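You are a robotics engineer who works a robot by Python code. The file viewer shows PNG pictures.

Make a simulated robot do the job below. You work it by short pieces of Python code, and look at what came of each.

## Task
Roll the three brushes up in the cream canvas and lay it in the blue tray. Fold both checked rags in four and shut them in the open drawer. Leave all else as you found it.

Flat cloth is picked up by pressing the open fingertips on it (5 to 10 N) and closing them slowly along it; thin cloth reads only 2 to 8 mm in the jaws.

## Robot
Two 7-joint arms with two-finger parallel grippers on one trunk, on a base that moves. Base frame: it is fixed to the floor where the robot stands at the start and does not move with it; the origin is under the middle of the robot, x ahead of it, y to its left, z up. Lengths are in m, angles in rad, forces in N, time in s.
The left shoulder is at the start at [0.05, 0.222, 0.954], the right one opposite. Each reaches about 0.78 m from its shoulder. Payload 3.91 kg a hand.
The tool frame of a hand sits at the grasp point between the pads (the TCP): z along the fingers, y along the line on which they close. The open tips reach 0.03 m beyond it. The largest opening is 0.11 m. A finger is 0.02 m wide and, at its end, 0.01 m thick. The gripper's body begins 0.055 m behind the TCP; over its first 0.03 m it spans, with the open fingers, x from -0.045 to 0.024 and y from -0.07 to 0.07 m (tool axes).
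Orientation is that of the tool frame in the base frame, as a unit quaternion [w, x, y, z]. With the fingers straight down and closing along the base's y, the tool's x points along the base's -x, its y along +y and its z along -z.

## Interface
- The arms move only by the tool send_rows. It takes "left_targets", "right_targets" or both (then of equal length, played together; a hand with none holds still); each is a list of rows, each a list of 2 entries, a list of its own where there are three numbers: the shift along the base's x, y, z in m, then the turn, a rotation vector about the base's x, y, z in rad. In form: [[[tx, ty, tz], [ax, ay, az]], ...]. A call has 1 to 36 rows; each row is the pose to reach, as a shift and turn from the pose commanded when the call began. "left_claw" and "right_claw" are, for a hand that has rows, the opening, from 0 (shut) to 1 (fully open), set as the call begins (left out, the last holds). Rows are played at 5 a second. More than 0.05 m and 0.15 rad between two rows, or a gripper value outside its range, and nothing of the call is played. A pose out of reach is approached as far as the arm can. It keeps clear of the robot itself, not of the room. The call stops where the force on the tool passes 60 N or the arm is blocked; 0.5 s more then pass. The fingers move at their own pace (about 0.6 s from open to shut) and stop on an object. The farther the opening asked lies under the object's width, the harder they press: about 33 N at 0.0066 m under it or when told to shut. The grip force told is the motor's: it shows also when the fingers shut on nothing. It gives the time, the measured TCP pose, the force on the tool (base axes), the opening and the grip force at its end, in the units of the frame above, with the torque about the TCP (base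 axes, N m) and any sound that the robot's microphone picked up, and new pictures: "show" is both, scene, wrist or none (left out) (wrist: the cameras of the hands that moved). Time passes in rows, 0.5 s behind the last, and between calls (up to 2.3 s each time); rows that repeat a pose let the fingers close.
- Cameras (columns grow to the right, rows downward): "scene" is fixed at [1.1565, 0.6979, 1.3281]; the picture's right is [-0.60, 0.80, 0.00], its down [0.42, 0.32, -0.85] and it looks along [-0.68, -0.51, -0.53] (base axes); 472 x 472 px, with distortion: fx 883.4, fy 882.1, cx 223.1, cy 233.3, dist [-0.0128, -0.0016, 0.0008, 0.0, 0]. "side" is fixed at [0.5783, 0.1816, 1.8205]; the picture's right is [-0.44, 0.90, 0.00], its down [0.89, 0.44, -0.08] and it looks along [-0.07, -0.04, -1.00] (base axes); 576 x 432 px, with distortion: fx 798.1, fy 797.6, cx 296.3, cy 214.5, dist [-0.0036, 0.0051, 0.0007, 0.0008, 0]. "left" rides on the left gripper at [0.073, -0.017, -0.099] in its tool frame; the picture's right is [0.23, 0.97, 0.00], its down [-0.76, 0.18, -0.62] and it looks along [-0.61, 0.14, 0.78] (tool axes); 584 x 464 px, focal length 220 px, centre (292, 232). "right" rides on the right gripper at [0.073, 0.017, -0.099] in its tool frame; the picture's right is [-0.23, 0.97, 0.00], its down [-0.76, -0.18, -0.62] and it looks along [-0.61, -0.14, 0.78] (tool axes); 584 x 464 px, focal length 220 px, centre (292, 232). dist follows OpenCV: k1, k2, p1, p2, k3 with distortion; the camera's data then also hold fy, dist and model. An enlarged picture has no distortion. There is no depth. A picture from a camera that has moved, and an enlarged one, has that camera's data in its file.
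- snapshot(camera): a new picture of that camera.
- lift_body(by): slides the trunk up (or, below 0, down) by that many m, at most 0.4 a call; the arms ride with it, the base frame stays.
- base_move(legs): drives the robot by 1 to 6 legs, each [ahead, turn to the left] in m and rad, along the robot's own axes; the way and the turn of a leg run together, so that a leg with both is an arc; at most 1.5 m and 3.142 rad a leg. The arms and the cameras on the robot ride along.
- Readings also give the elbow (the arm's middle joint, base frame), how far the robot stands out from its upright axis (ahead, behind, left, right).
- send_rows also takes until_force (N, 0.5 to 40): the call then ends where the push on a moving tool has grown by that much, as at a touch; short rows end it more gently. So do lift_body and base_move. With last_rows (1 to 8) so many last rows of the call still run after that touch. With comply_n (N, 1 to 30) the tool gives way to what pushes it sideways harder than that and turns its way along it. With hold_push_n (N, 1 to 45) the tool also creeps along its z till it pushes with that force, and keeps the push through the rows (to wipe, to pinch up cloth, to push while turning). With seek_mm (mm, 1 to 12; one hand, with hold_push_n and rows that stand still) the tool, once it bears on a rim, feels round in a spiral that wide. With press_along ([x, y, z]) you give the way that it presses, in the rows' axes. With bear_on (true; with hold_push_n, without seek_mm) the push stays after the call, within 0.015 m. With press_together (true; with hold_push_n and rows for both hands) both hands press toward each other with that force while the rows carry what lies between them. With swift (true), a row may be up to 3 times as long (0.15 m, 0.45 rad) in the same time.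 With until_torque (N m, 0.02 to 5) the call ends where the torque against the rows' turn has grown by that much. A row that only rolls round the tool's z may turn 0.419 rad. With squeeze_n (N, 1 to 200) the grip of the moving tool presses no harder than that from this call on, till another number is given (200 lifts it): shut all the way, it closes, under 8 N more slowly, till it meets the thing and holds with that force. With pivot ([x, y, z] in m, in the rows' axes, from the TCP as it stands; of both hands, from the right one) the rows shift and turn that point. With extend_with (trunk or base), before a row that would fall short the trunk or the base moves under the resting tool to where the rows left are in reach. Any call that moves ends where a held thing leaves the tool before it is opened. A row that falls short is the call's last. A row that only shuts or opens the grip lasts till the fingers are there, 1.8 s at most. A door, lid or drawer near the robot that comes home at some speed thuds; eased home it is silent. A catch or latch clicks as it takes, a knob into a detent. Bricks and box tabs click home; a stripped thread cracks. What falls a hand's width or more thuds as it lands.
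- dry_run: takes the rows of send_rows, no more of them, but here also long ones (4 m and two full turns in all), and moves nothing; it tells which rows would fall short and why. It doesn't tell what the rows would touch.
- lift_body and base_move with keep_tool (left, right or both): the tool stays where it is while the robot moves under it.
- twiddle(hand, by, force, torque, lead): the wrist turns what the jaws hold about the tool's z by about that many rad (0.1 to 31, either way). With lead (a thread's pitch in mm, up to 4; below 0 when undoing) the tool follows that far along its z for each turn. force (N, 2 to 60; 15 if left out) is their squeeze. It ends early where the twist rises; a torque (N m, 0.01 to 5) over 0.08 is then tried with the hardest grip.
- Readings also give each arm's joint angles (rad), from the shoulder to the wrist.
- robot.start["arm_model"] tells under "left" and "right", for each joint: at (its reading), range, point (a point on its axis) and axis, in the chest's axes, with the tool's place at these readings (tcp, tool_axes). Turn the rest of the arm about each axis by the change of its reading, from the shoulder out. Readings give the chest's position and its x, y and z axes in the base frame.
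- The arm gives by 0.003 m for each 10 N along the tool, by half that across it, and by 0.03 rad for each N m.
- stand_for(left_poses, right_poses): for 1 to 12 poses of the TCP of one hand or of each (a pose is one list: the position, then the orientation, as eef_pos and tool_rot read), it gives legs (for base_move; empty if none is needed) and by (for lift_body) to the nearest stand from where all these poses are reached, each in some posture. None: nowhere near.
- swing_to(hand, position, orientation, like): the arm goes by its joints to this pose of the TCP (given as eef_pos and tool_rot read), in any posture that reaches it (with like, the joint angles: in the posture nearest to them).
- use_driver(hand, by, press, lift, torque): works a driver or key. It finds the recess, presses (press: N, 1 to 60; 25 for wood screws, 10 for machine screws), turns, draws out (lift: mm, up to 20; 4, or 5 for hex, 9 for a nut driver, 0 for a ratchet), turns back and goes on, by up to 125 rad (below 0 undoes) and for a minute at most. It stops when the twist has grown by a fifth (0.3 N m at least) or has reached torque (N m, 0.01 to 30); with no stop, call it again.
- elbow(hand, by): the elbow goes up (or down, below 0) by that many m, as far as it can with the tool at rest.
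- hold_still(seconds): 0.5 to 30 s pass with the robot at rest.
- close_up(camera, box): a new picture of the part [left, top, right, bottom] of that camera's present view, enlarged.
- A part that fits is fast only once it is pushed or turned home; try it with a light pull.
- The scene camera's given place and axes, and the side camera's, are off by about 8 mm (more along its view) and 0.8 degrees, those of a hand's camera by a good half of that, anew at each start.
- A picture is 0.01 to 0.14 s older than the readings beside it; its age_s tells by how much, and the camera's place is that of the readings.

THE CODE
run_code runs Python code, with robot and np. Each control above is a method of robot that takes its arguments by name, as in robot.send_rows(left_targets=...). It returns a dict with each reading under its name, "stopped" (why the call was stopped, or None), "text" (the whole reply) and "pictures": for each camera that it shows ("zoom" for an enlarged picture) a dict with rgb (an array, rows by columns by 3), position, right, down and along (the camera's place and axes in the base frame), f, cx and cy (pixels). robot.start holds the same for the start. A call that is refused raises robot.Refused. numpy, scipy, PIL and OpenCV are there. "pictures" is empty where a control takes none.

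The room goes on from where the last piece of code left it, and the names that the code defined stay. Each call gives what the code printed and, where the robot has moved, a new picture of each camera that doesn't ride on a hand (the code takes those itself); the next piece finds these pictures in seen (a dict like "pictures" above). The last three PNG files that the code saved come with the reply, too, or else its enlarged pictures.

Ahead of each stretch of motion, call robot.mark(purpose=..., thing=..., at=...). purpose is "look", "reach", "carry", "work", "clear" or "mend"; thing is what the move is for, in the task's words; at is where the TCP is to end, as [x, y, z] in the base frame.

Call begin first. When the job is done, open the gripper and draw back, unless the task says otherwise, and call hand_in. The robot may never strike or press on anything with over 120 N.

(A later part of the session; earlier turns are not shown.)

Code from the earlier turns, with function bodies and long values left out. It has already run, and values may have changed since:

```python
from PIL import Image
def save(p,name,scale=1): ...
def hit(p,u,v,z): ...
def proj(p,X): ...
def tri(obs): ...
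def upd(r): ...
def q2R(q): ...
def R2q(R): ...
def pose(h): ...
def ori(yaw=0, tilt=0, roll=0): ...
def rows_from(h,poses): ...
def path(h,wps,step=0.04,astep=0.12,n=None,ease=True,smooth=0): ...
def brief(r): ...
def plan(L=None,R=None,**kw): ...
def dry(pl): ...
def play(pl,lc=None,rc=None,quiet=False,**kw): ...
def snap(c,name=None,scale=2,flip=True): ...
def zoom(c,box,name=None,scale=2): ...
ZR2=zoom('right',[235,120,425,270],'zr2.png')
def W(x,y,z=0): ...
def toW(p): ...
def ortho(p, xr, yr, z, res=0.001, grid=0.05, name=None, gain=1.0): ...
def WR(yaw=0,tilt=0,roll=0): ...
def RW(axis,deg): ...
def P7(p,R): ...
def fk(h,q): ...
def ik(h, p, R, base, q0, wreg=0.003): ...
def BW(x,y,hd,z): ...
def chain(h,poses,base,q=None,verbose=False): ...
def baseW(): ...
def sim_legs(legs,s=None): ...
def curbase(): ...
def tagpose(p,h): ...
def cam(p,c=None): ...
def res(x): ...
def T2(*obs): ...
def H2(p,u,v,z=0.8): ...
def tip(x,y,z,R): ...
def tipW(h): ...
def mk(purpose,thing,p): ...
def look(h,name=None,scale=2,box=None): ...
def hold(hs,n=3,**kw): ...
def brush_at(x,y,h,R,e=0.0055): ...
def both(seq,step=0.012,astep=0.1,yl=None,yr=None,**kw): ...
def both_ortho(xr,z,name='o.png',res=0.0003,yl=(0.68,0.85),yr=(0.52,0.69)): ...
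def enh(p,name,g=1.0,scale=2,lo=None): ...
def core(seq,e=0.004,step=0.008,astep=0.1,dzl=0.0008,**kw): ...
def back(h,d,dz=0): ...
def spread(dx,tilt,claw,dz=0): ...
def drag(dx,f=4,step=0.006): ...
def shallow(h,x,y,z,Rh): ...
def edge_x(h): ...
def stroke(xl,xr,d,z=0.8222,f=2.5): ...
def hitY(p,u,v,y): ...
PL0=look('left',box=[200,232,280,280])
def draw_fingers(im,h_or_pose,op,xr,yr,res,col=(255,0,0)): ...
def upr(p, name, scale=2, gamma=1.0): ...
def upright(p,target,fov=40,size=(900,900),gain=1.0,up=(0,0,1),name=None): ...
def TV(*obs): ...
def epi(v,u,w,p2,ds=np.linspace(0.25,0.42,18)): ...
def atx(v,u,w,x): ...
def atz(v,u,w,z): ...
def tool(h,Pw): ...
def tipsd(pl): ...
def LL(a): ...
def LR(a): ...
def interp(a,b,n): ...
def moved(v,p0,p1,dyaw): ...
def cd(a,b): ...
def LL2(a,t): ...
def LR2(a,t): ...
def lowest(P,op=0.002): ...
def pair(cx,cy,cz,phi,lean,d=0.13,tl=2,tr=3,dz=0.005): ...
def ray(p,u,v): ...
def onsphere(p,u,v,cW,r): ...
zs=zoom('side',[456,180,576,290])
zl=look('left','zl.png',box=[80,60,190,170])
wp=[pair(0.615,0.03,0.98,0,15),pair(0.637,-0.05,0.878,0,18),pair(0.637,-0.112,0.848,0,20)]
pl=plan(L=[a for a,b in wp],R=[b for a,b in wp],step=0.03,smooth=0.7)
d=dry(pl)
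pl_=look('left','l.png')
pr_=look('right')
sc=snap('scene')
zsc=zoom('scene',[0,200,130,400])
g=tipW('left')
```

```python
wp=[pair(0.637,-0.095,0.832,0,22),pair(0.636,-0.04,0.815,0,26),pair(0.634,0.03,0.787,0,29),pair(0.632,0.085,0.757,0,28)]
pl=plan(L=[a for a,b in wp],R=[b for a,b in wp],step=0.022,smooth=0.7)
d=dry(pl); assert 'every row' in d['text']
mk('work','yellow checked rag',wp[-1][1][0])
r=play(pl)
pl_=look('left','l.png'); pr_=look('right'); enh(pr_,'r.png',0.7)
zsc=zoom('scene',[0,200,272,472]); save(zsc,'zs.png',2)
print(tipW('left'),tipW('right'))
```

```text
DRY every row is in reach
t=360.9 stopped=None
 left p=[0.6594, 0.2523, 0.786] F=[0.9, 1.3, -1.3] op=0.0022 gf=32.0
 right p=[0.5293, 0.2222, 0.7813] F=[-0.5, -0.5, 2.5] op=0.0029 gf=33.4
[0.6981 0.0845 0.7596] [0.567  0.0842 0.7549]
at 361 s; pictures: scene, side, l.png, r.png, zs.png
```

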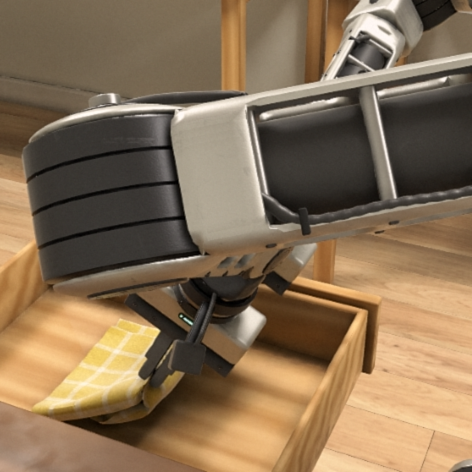

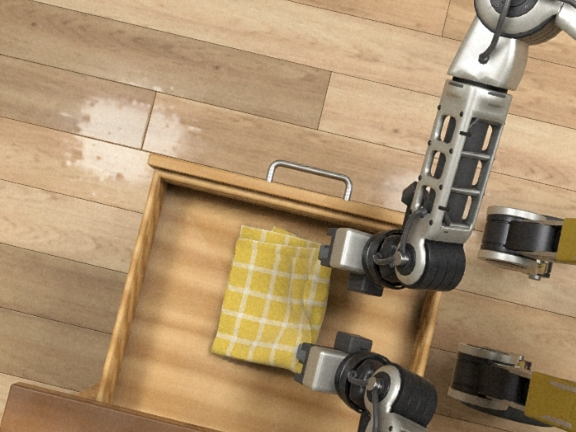

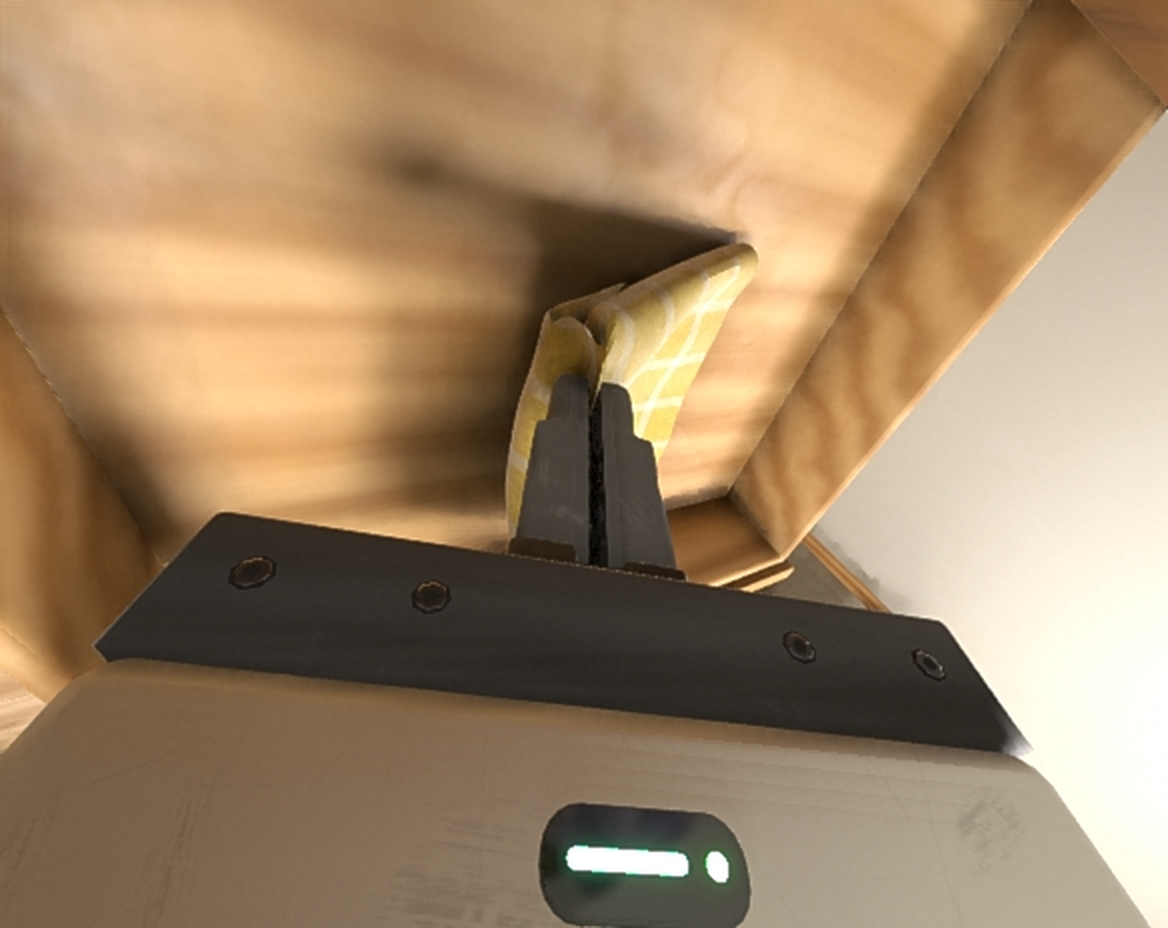

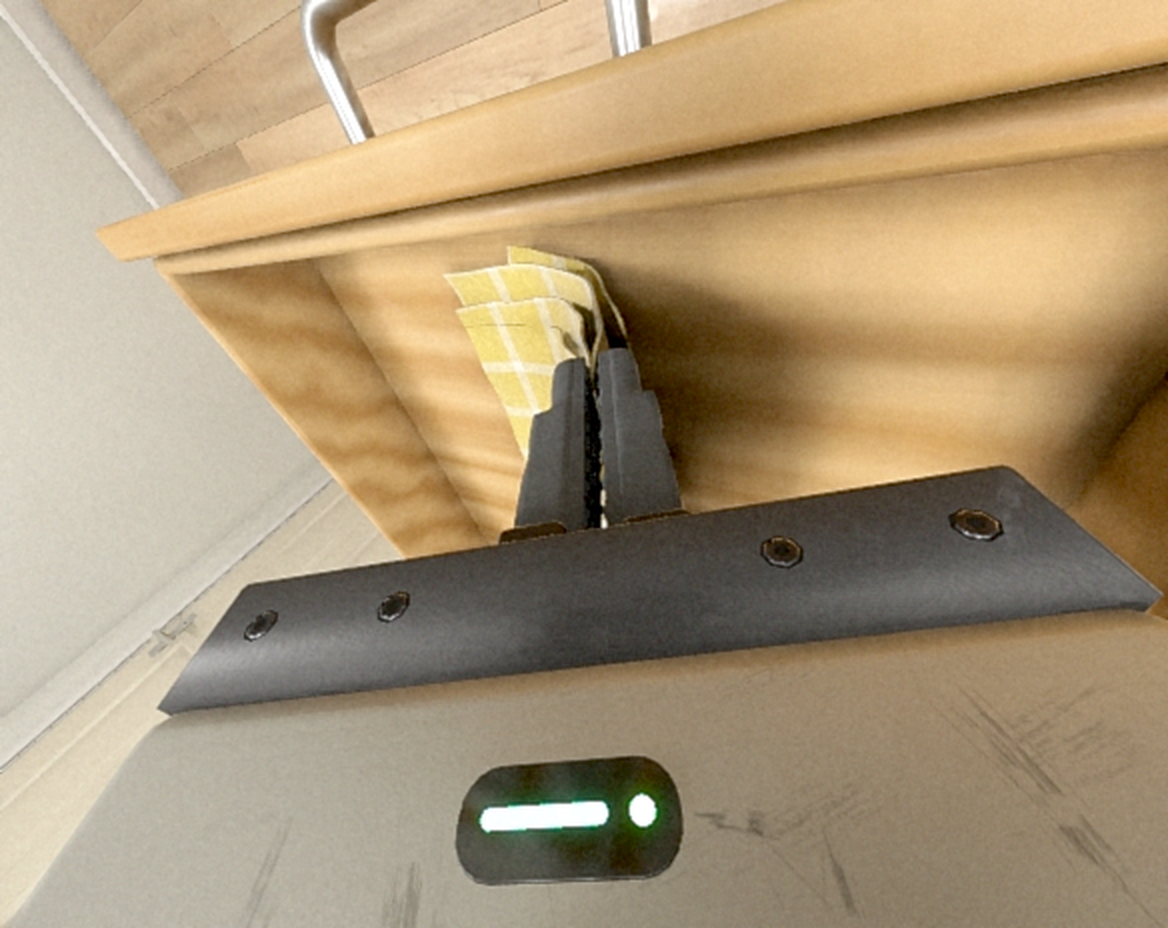

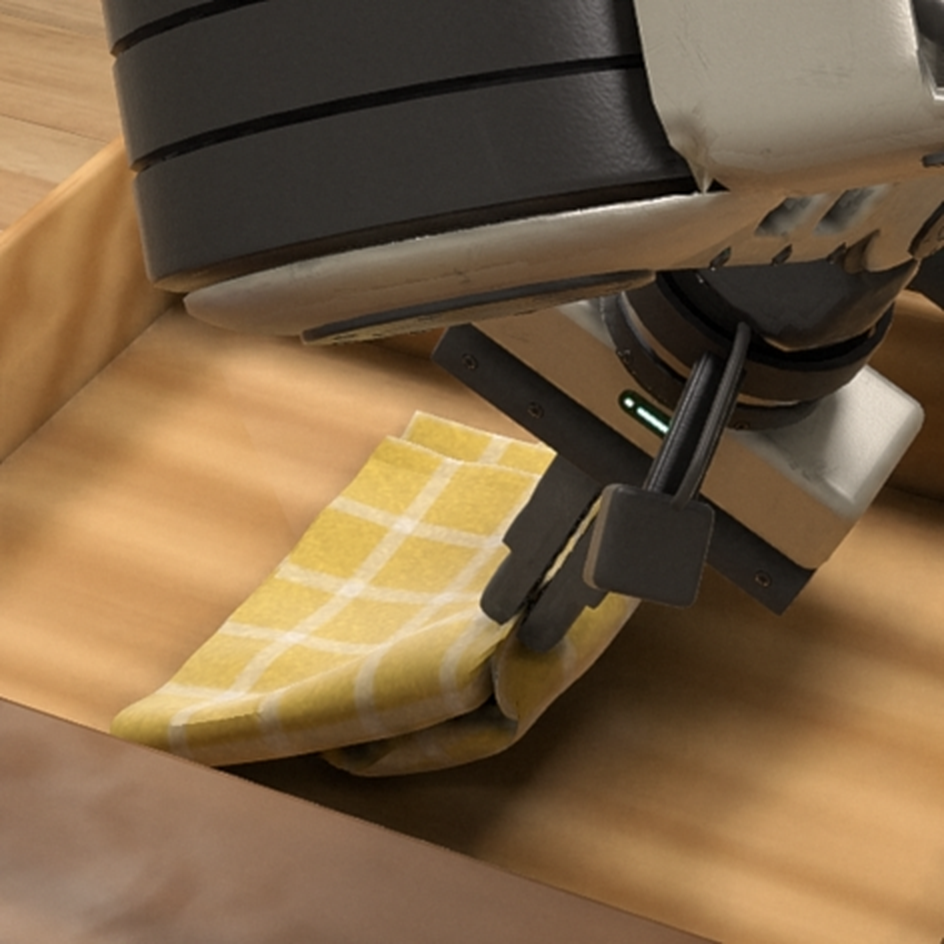

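```python
wp=[pair(0.632,0.135,0.724,0,24,dz=0.003),pair(0.632,0.185,0.692,0,14,dz=0.0)]
pl=plan(L=[a for a,b in wp],R=[b for a,b in wp],step=0.018,smooth=0.7)
d=dry(pl); assert 'every row' in d['text']
print([lowest(p) for p in pl['right']])
mk('work','yellow checked rag',wp[-1][1][0])
r=play(pl)
pl_=look('left','l.png'); pr_=look('right'); enh(pr_,'r.png',0.7)
zsc=zoom('scene',[100,200,372,472]); save(zsc,'zs.png',2)
print(tipW('left'),tipW('right'))
```

```text
DRY every row is in reach
[(np.float64(0.791), np.float64(0.746), np.float64(0.842)), (np.float64(0.785), np.float64(0.738), np.float64(0.835)), (np.float64(0.778), np.float64(0.729), np.float64(0.828)), (np.float64(0.771), np.float64(0.72), np.float64(0.821)), (np.float64(0.767), np.float64(0.712), np.float64(0.816)), (np.float64(0.762), np.float64(0.703), np.float64(0.811)), (np.float64(0.758), np.float64(0.695), np.float64(0.806)), (np.float64(0.756), np.float64(0.691), np.float64(0.803))]
t=363.1 stopped=None
 left p=[0.6367, 0.343, 0.7223] F=[-1.0, 0.7, 3.4] op=0.0022 gf=31.6
 right p=[0.5082, 0.3134, 0.722] F=[1.4, -1.4, 4.1] op=0.0029 gf=33.2
[0.696  0.185  0.6932] [0.5673 0.1849 0.6929]
at 363 s; pictures: scene, side, l.png, r.png, zs.png
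```

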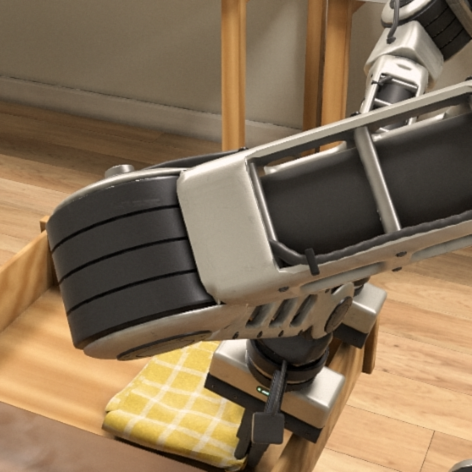

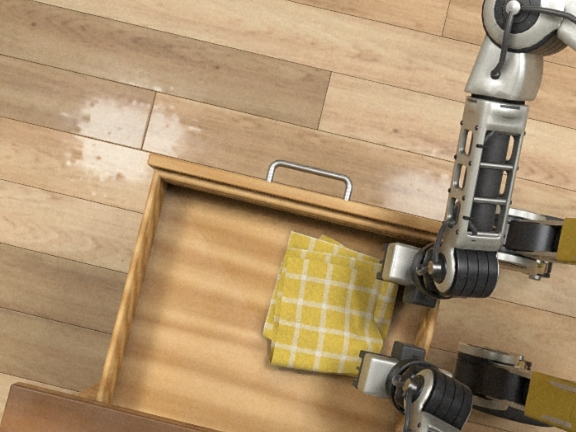

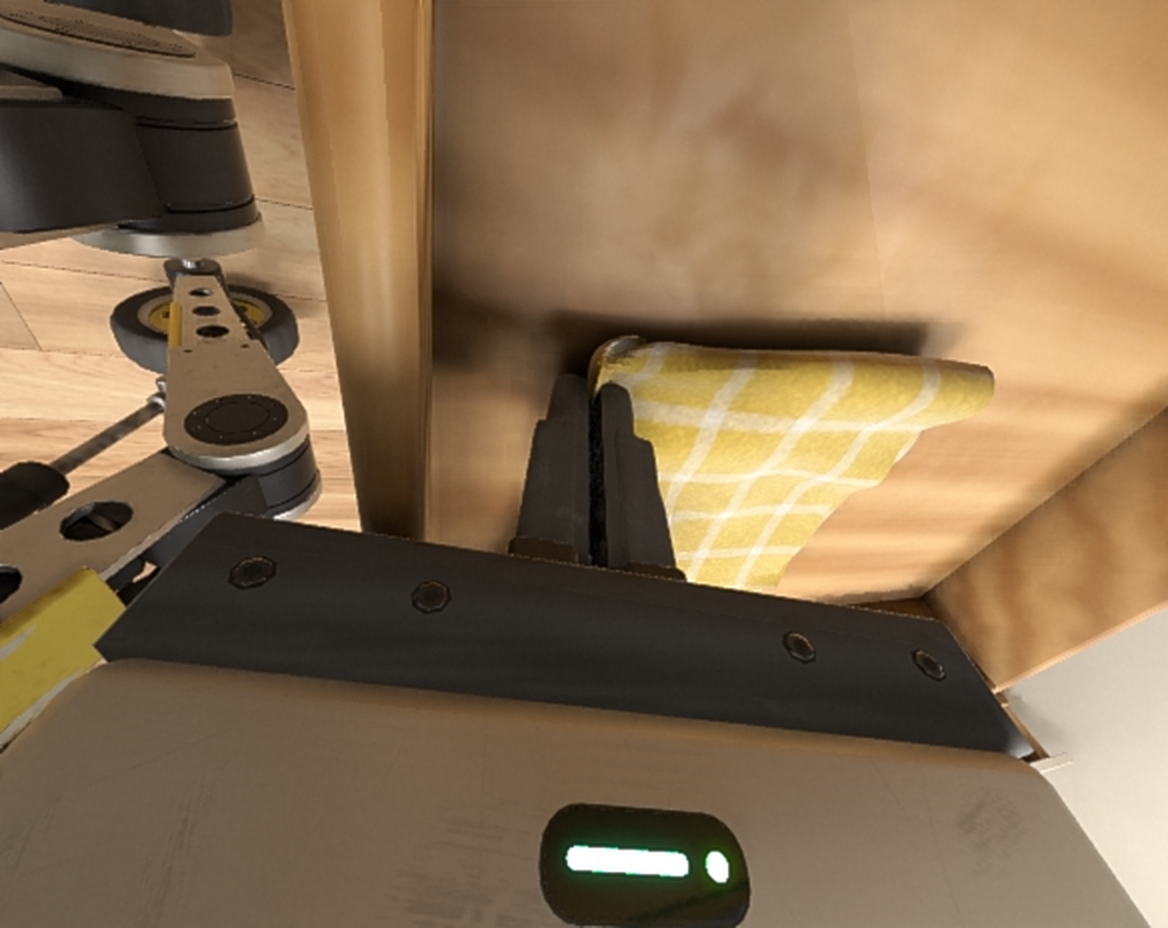

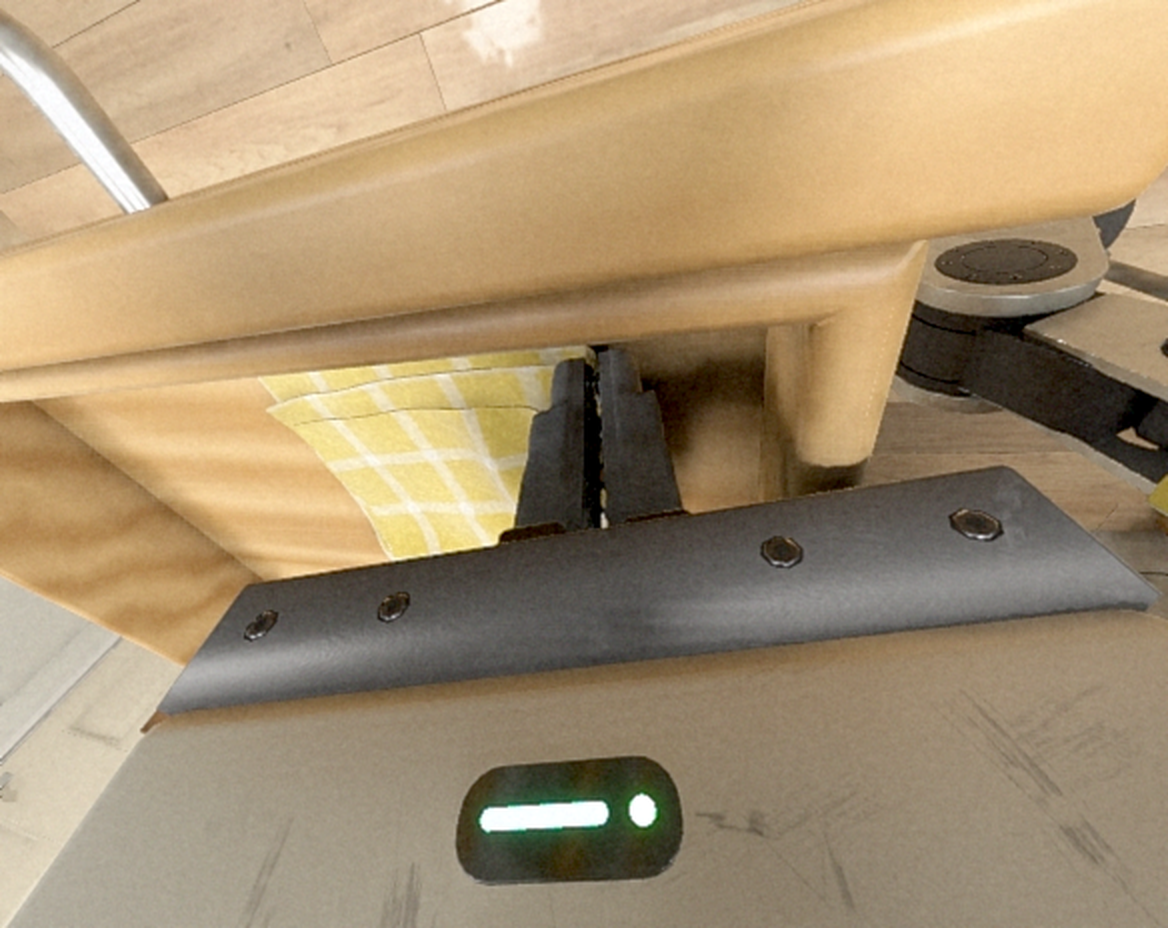

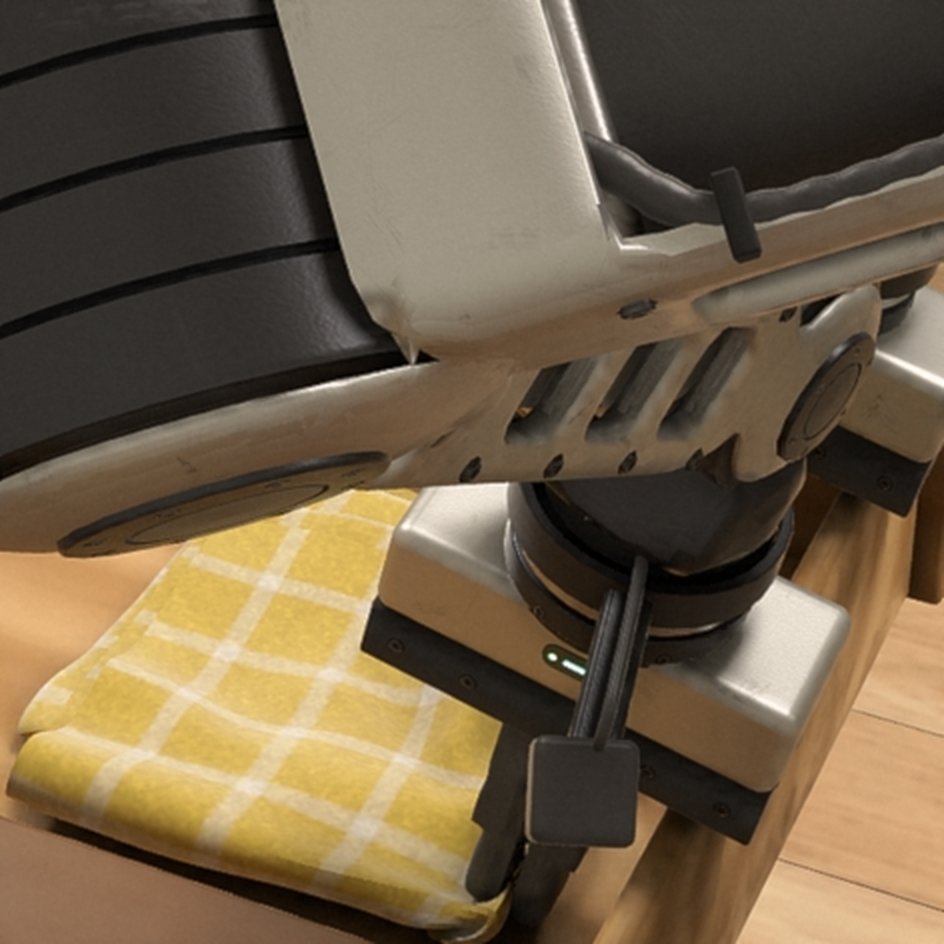

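```python
wp=[pair(0.632,0.192,0.722,0,14,dz=0.0),pair(0.635,0.198,0.78,0,14,d=0.14,dz=0.0),pair(0.64,0.19,0.87,0,14,d=0.18,dz=0.0)]
pl=plan(L=[a for a,b in wp],R=[b for a,b in wp],step=0.03,smooth=0.7)
for h in pl: pl[h]=[pose(h)]*3+pl[h]
d=dry(pl); assert 'every row' in d['text']
mk('clear','yellow checked rag',wp[-1][1][0])
r=play(pl,lc=0.15,rc=0.15,squeeze_n=200)
pl_=look('left','l.png'); pr_=look('right'); enh(pr_,'r.png',0.7)
zs=zoom('side',[220,200,460,400]); save(zs,'zs.png',2)
print(tipW('left'),tipW('right'))
```

```text
DRY every row is in reach
t=371.1 stopped=None
 left p=[0.6691, 0.3555, 0.8984] F=[0.2, 0.9, -1.1] op=0.016 gf=0.2
 right p=[0.49, 0.3145, 0.8983] F=[0.2, 0.2, 1.5] op=0.0169 gf=0.1
[0.7306 0.19   0.8693] [0.5492 0.19   0.8692]
at 371 s; pictures: scene, side, l.png, r.png, zs.png
```

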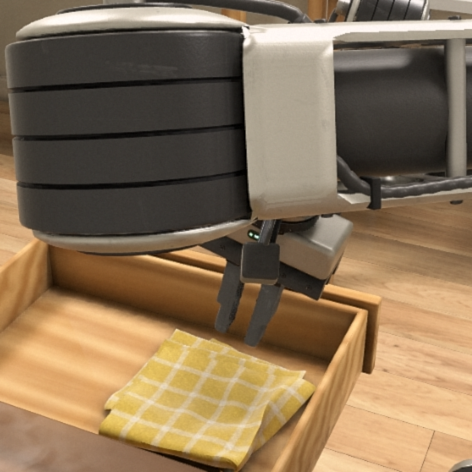

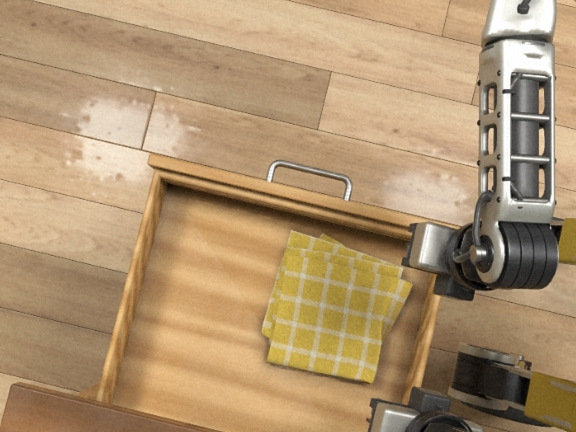

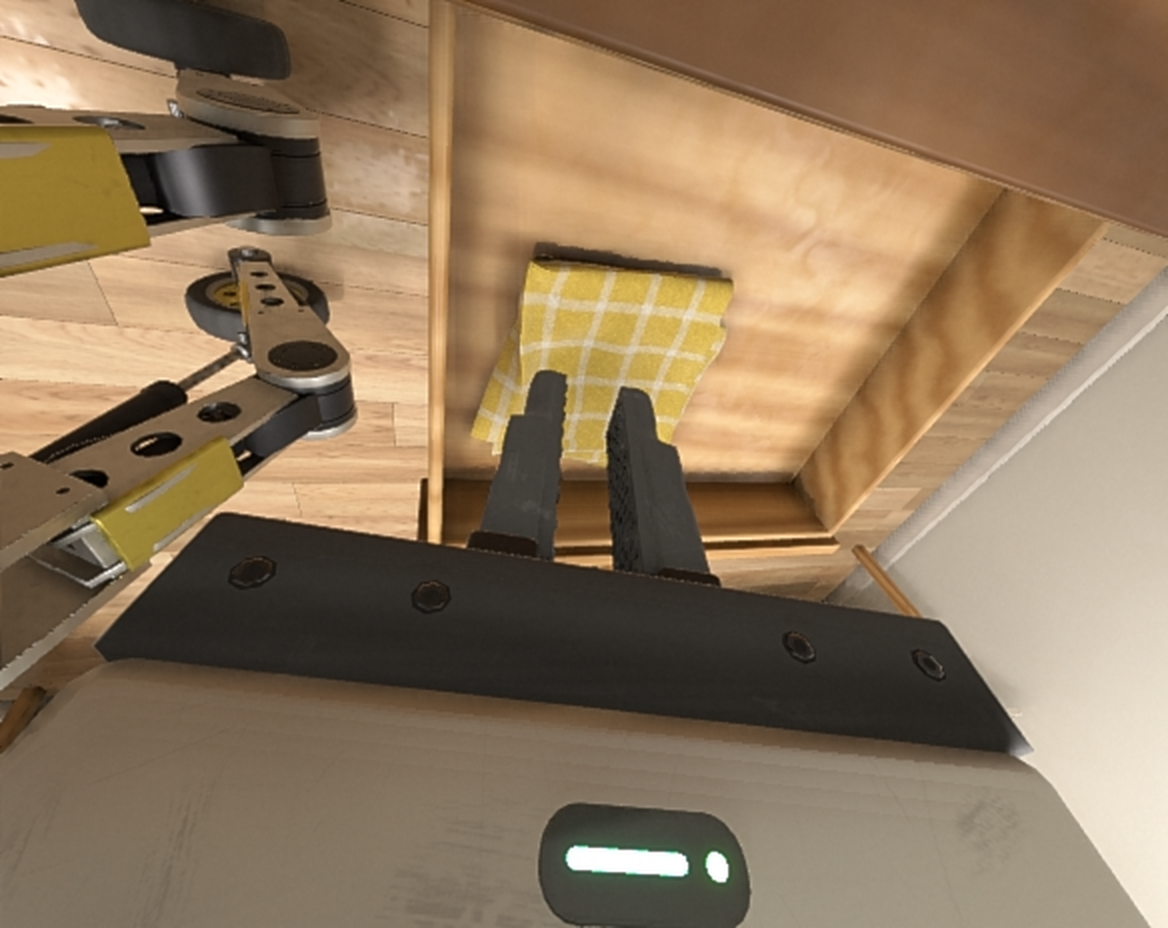

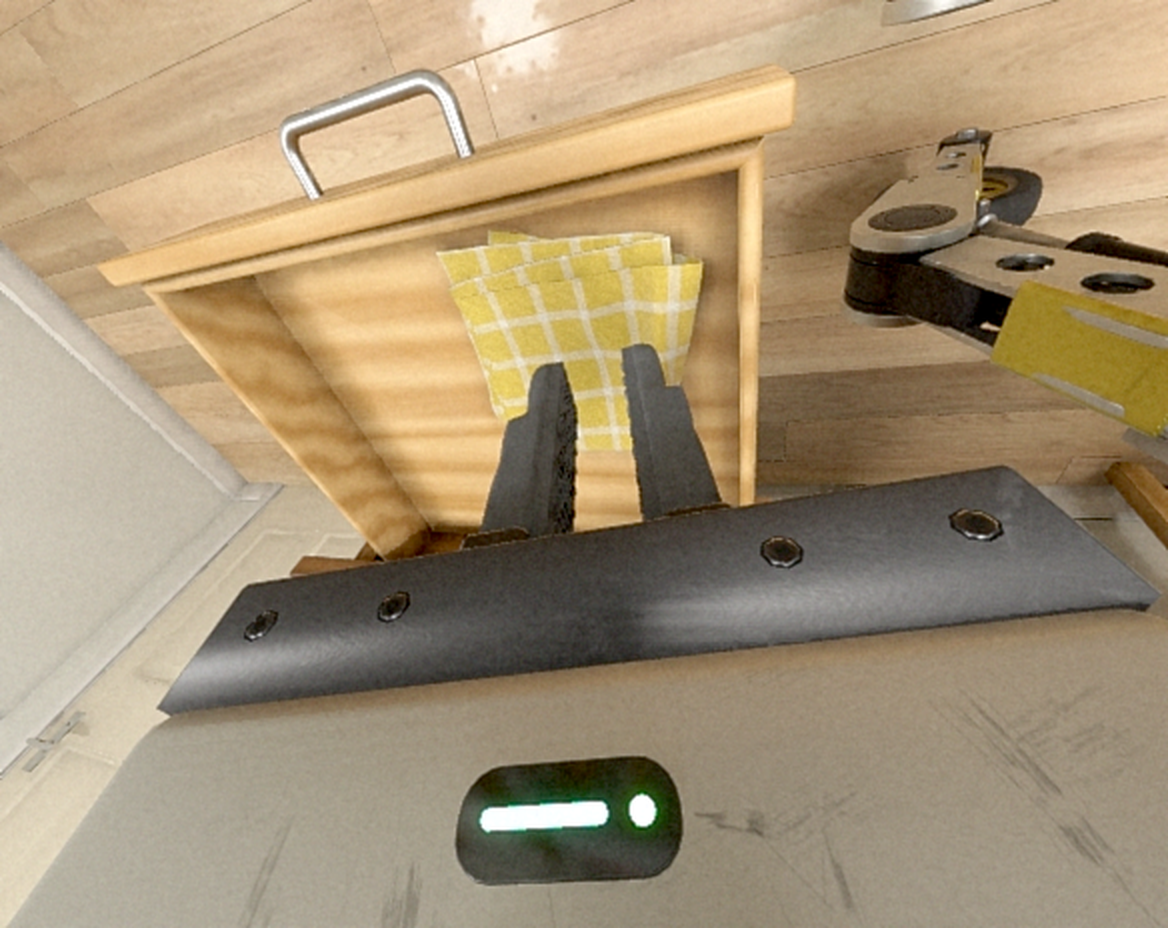

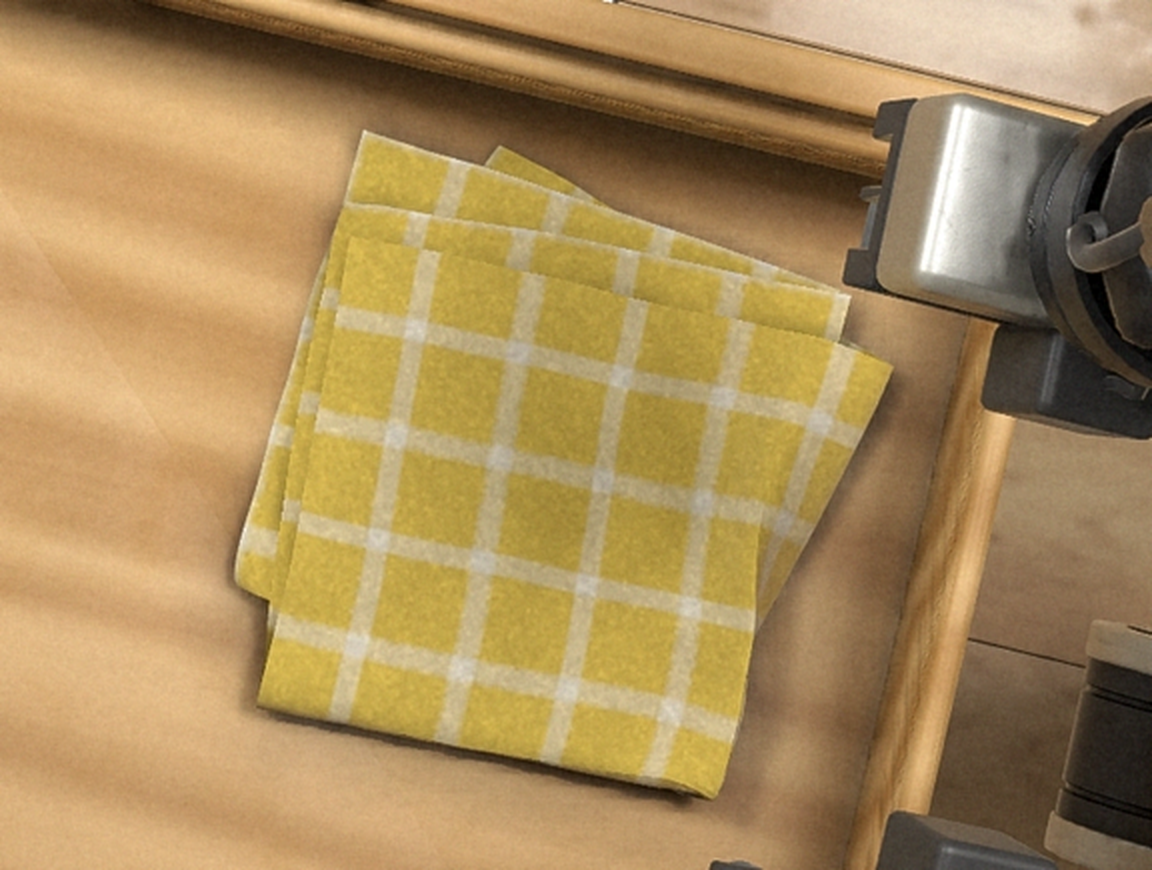

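```python
cands=[]
def scan(name,o,depth=0):
    if isinstance(o,dict):
        if 'rgb' in o and 'position' in o and 'f' in o:
            try:
                c=cam(o); X=W(1.17,0.0,0.81); d=X-np.array(c['position'])
                if d@np.array(c['along'])>0:
                    uv=proj(c,X); hh,ww=o['rgb'].shape[:2]
                    if 5<uv[0]<ww-5 and 5<uv[1]<hh-5:
                        px=o['rgb'][int(uv[1]),int(uv[0])]
                        cands.append((c['f']/np.linalg.norm(d)*abs(d[2])/np.linalg.norm(d),name,np.round(toW(c['position']),2),uv.round(),px))
            except Exception as e: pass
        elif depth<2:
            for k,v in o.items(): scan(name+'[%r]'%k,v,depth+1)
for k,v in list(globals().items()):
    if not k.startswith('__'): scan(k,v)
scan('robot.start',robot.start['pictures'],1)
for c in sorted(cands,key=lambda c:-c[0])[:15]: print(c)
```

```text
(np.float64(708.4503652499383), 'PL0', array([1.03, 0.71, 1.07]), array([313., 201.]), array([56, 43, 49], dtype=uint8))
(np.float64(473.2098818915458), 'vL2', array([0.99, 0.9 , 0.99]), array([416., 410.]), array([128, 107,  73], dtype=uint8))
(np.float64(299.94827522534536), 'ZR2', array([ 0.32, -0.12,  1.21]), array([179., 245.]), array([50, 40, 59], dtype=uint8))
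(np.float64(265.65104845623154), 'Lz2', array([0.99, 0.9 , 0.99]), array([169., 258.]), array([128, 107,  73], dtype=uint8))
(np.float64(97.59763111495903), 'R1', array([ 0.32, -0.12,  1.21]), array([293., 199.]), array([92, 77, 99], dtype=uint8))
(np.float64(97.06494896985677), 'La', array([1.03, 0.71, 1.07]), array([243., 252.]), array([65, 54, 54], dtype=uint8))
(np.float64(68.39950804397894), 'pr_', array([0.47, 0.23, 0.99]), array([287., 364.]), array([93, 79, 64], dtype=uint8))
(np.float64(60.88911498364797), 'L2', array([0.98, 1.07, 1.18]), array([279., 376.]), array([135, 120,  98], dtype=uint8))
(np.float64(50.95664318235814), "P['right']", array([ 0.32, -0.09,  0.99]), array([460., 402.]), array([88, 82, 67], dtype=uint8))
(np.float64(50.95664318235814), 'R_', array([ 0.32, -0.09,  0.99]), array([460., 402.]), array([88, 82, 67], dtype=uint8))
(np.float64(50.95664318235814), "ST['pictures']['right']", array([ 0.32, -0.09,  0.99]), array([460., 402.]), array([78, 72, 61], dtype=uint8))
(np.float64(50.95664318235814), "robot.start['right']", array([ 0.32, -0.09,  0.99]), array([460., 402.]), array([78, 72, 61], dtype=uint8))
(np.float64(47.96545656796348), "P['left']", array([0.36, 0.17, 0.96]), array([233., 420.]), array([107,  95,  80], dtype=uint8))
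(np.float64(47.96545656796348), "ST['pictures']['left']", array([0.36, 0.17, 0.96]), array([233., 420.]), array([111,  99,  83], dtype=uint8))
(np.float64(47.96545656796348), "robot.start['left']", array([0.36, 0.17, 0.96]), array([233., 420.]), array([111,  99,  83], dtype=uint8))
at 371 s; pictures: none, as the robot has not moved
```

```python
enh(PL0,'a.png',0.6); enh(ZR2,'b.png',0.6)
a=ortho(cam(PL0),(0.98,1.34),(-0.24,0.16),0.802,0.0005,0.05,None,2.0); b=ortho(cam(ZR2),(0.98,1.34),(-0.24,0.16),0.802,0.0005,0.05,None,2.0)
Image.fromarray(np.hstack([a,b])).save('c.png')
```

```text
at 371 s; pictures: a.png, b.png, c.png
```

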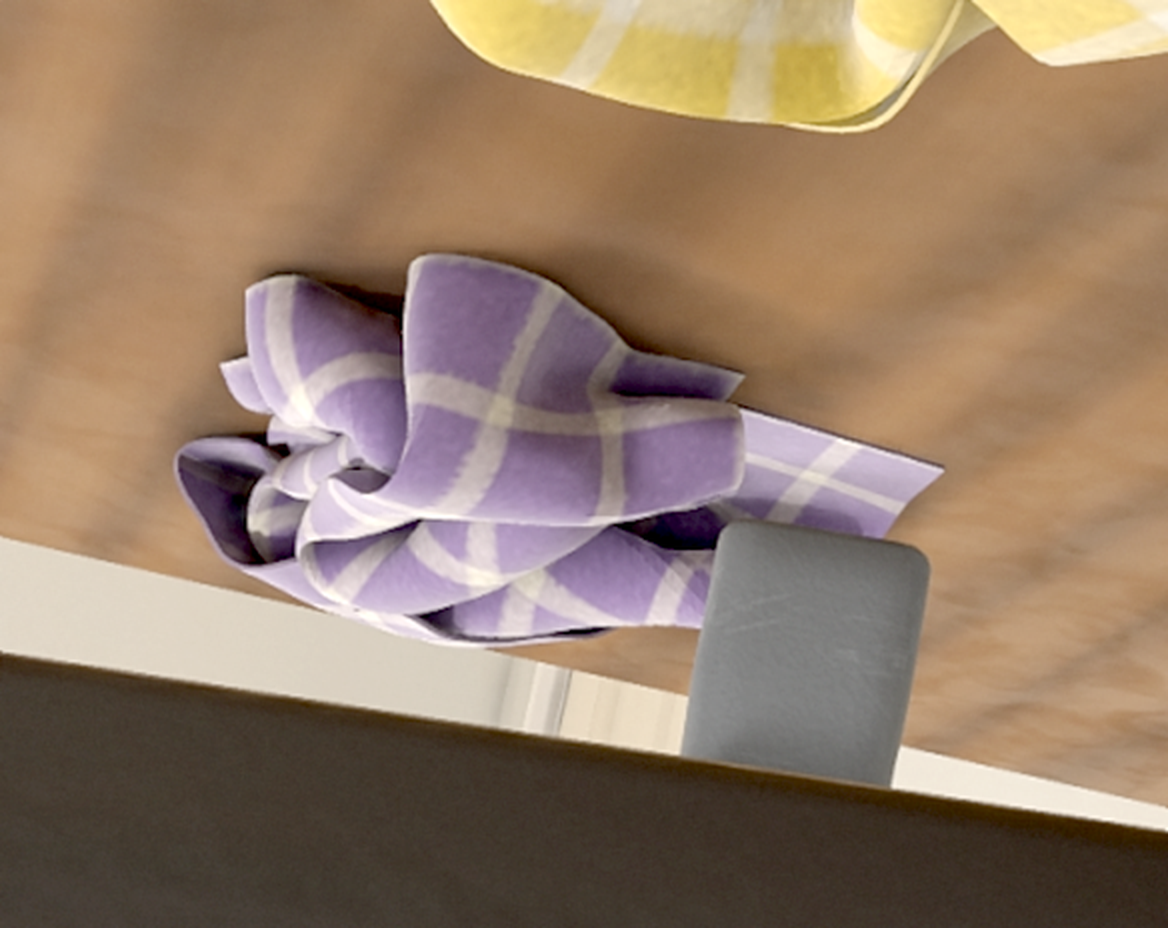

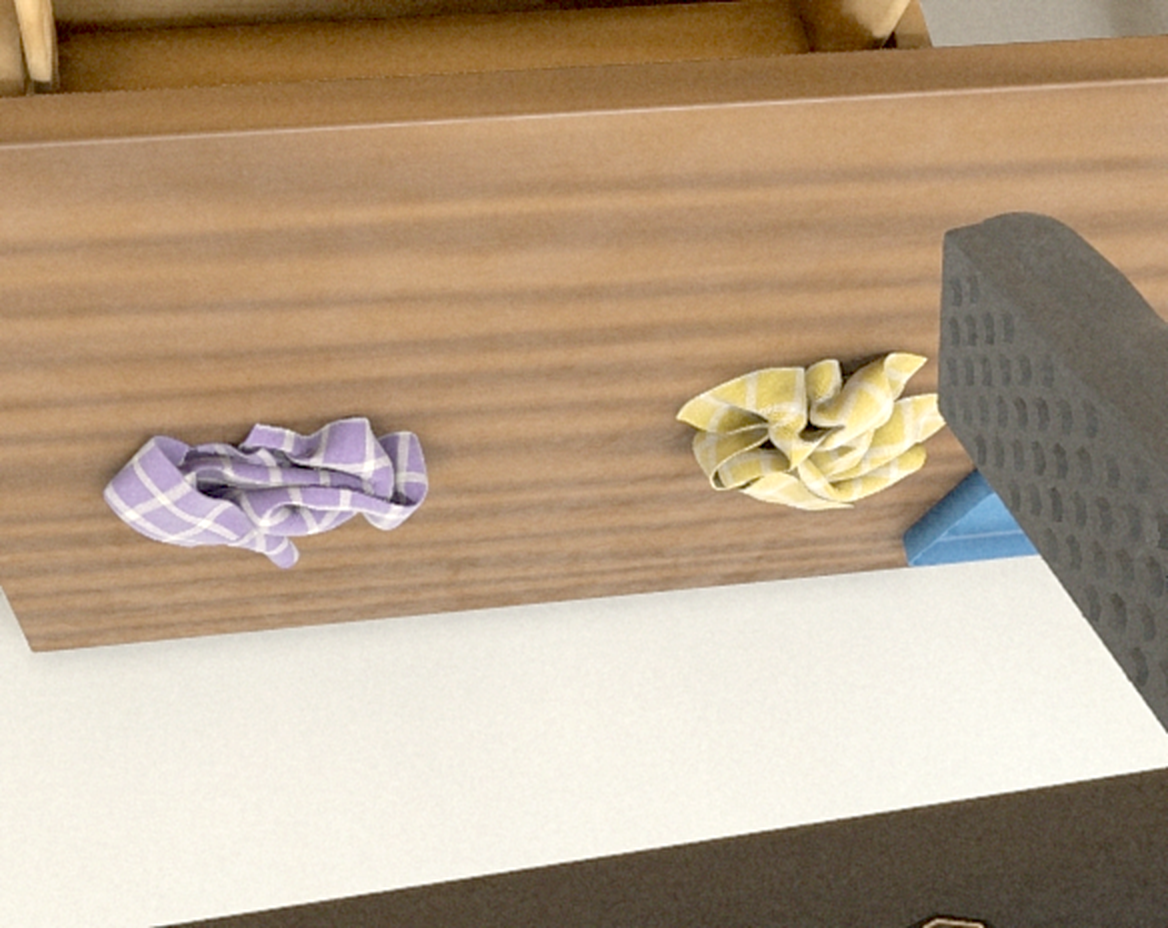

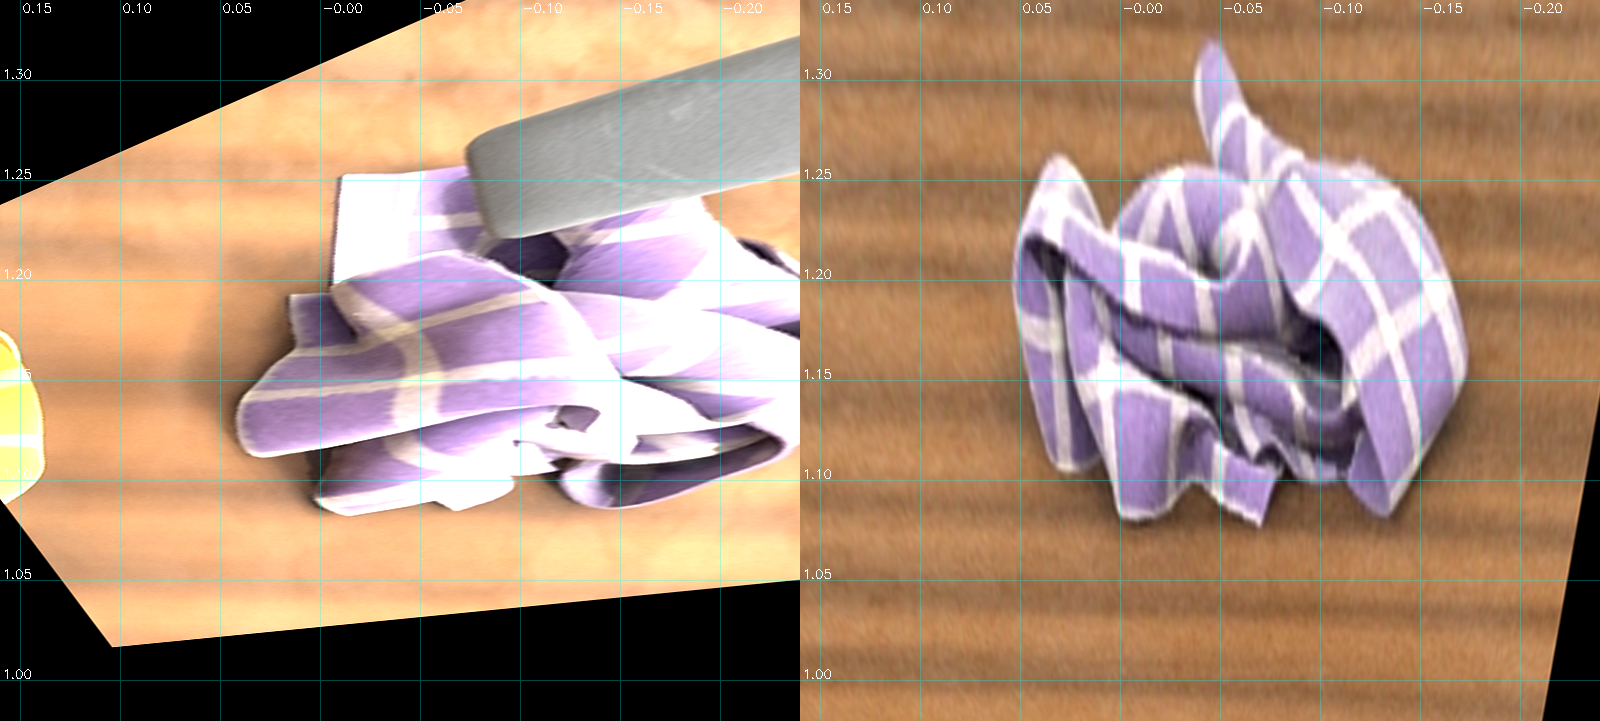

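```python
for nm,P in [('near v',tip(1.09,-0.055,0.803,WR(-90,8))),('near 15',tip(1.09,-0.055,0.803,WR(-90,15))),('near 22',tip(1.09,-0.055,0.803,WR(-90,22))),('mid',tip(1.18,0.02,0.81,WR(-60,20))),('far',tip(1.23,-0.03,0.803,WR(-90,20)))]:
    out=[]
    for by in (0.525,0.46,0.42):
        for hz in (1.153,1.08):
            b=BW(0.577,by,-90,hz)
            seq=interp(pose('left'),tip(1.03,0.03,0.95,WR(-75,15)),6)+[P]
            out.append(chain('left',seq,b)[0][-1])
    print(nm,out)
g=tip(1.06,0.03,0.94,WR(-75,18))
pl=plan(L=[tip(0.85,0.15,0.94,WR(-140,8)),g],step=0.045,astep=0.14,smooth=1.5)
print(len(pl['left']),dry(pl)['text'][:300]); print(chain('left',pl['left'][::3],curbase(),verbose=True)[0])
```

```text
near v [6, 1, 0, 0, 0, 0]
near 15 [0, 0, 0, 0, 0, 0]
near 22 [0, 0, 0, 0, 0, 0]
mid [0, 0, 0, 0, 0, 0]
far [41, 27, 1, 1, 1, 0]
DRY every row is in reach
15 every row is in reach
[ 1.78  0.9  -2.07  2.38  1.18 -1.2   0.05] 0 elbow [1.0195 0.2791 1.1853]
[ 1.88  1.16 -2.    2.27  1.48 -1.26 -0.02] 0 elbow [1.0635 0.3449 1.1866]
[ 1.93  1.31 -1.97  2.09  1.61 -1.32  0.03] 0 elbow [1.0803 0.3842 1.1799]
[ 1.93  1.36 -1.97  1.9   1.56 -1.29  0.2 ] 0 elbow [1.0852 0.399  1.174 ]
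[ 1.91  1.34 -1.98  1.66  1.52 -1.22  0.4 ] 0 elbow [1.083  0.3916 1.1746]
[0, 0, 0, 0, 0]
at 371 s; pictures: scene, side
```

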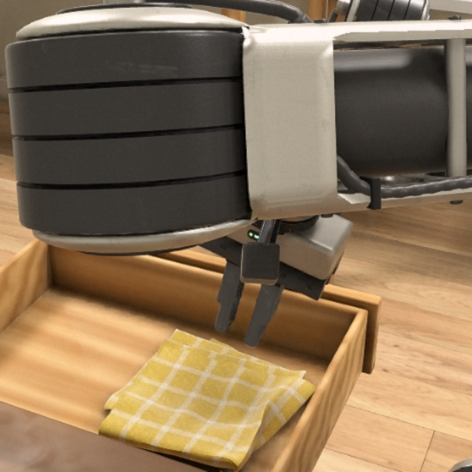

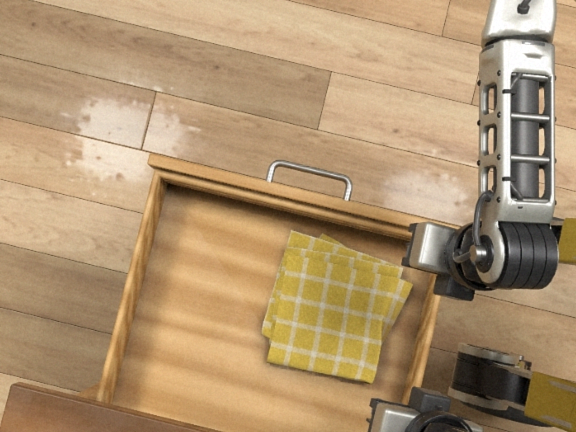

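```python
g=tip(1.085,-0.025,0.925,WR(-85,15))
pl=plan(L=[tip(0.86,0.14,0.925,WR(-145,8)),g],step=0.045,astep=0.14,smooth=1.5)
d=dry(pl); assert 'every row' in d['text']
mk('reach','purple checked rag',g[0])
r=play(pl,lc=0.38)
PA=look('left','l.png')
uv=proj(cam(PA),W(1.165,-0.05,0.81)); print(uv)
box=[uv[0]-110,uv[1]-88,uv[0]+110,uv[1]+88]; box=[int(v) for v in box]
PAz=look('left',box=box); enh(PAz,'z.png',0.7)
ortho(cam(PAz),(1.0,1.32),(-0.22,0.12),0.803,0.0004,0.05,'o.png',1.4)
```

```text
DRY every row is in reach
t=374.3 stopped=None
 left p=[1.0608, 0.2247, 0.9536] F=[-1.0, 1.0, -0.6] op=0.0421 gf=0.0
 right p=[0.4901, 0.3147, 0.8981] F=[-0.2, 0.3, 0.5] op=0.0169 gf=0.1
[359.3059 164.1223]
at 374 s; pictures: scene, side, l.png, z.png, o.png
```

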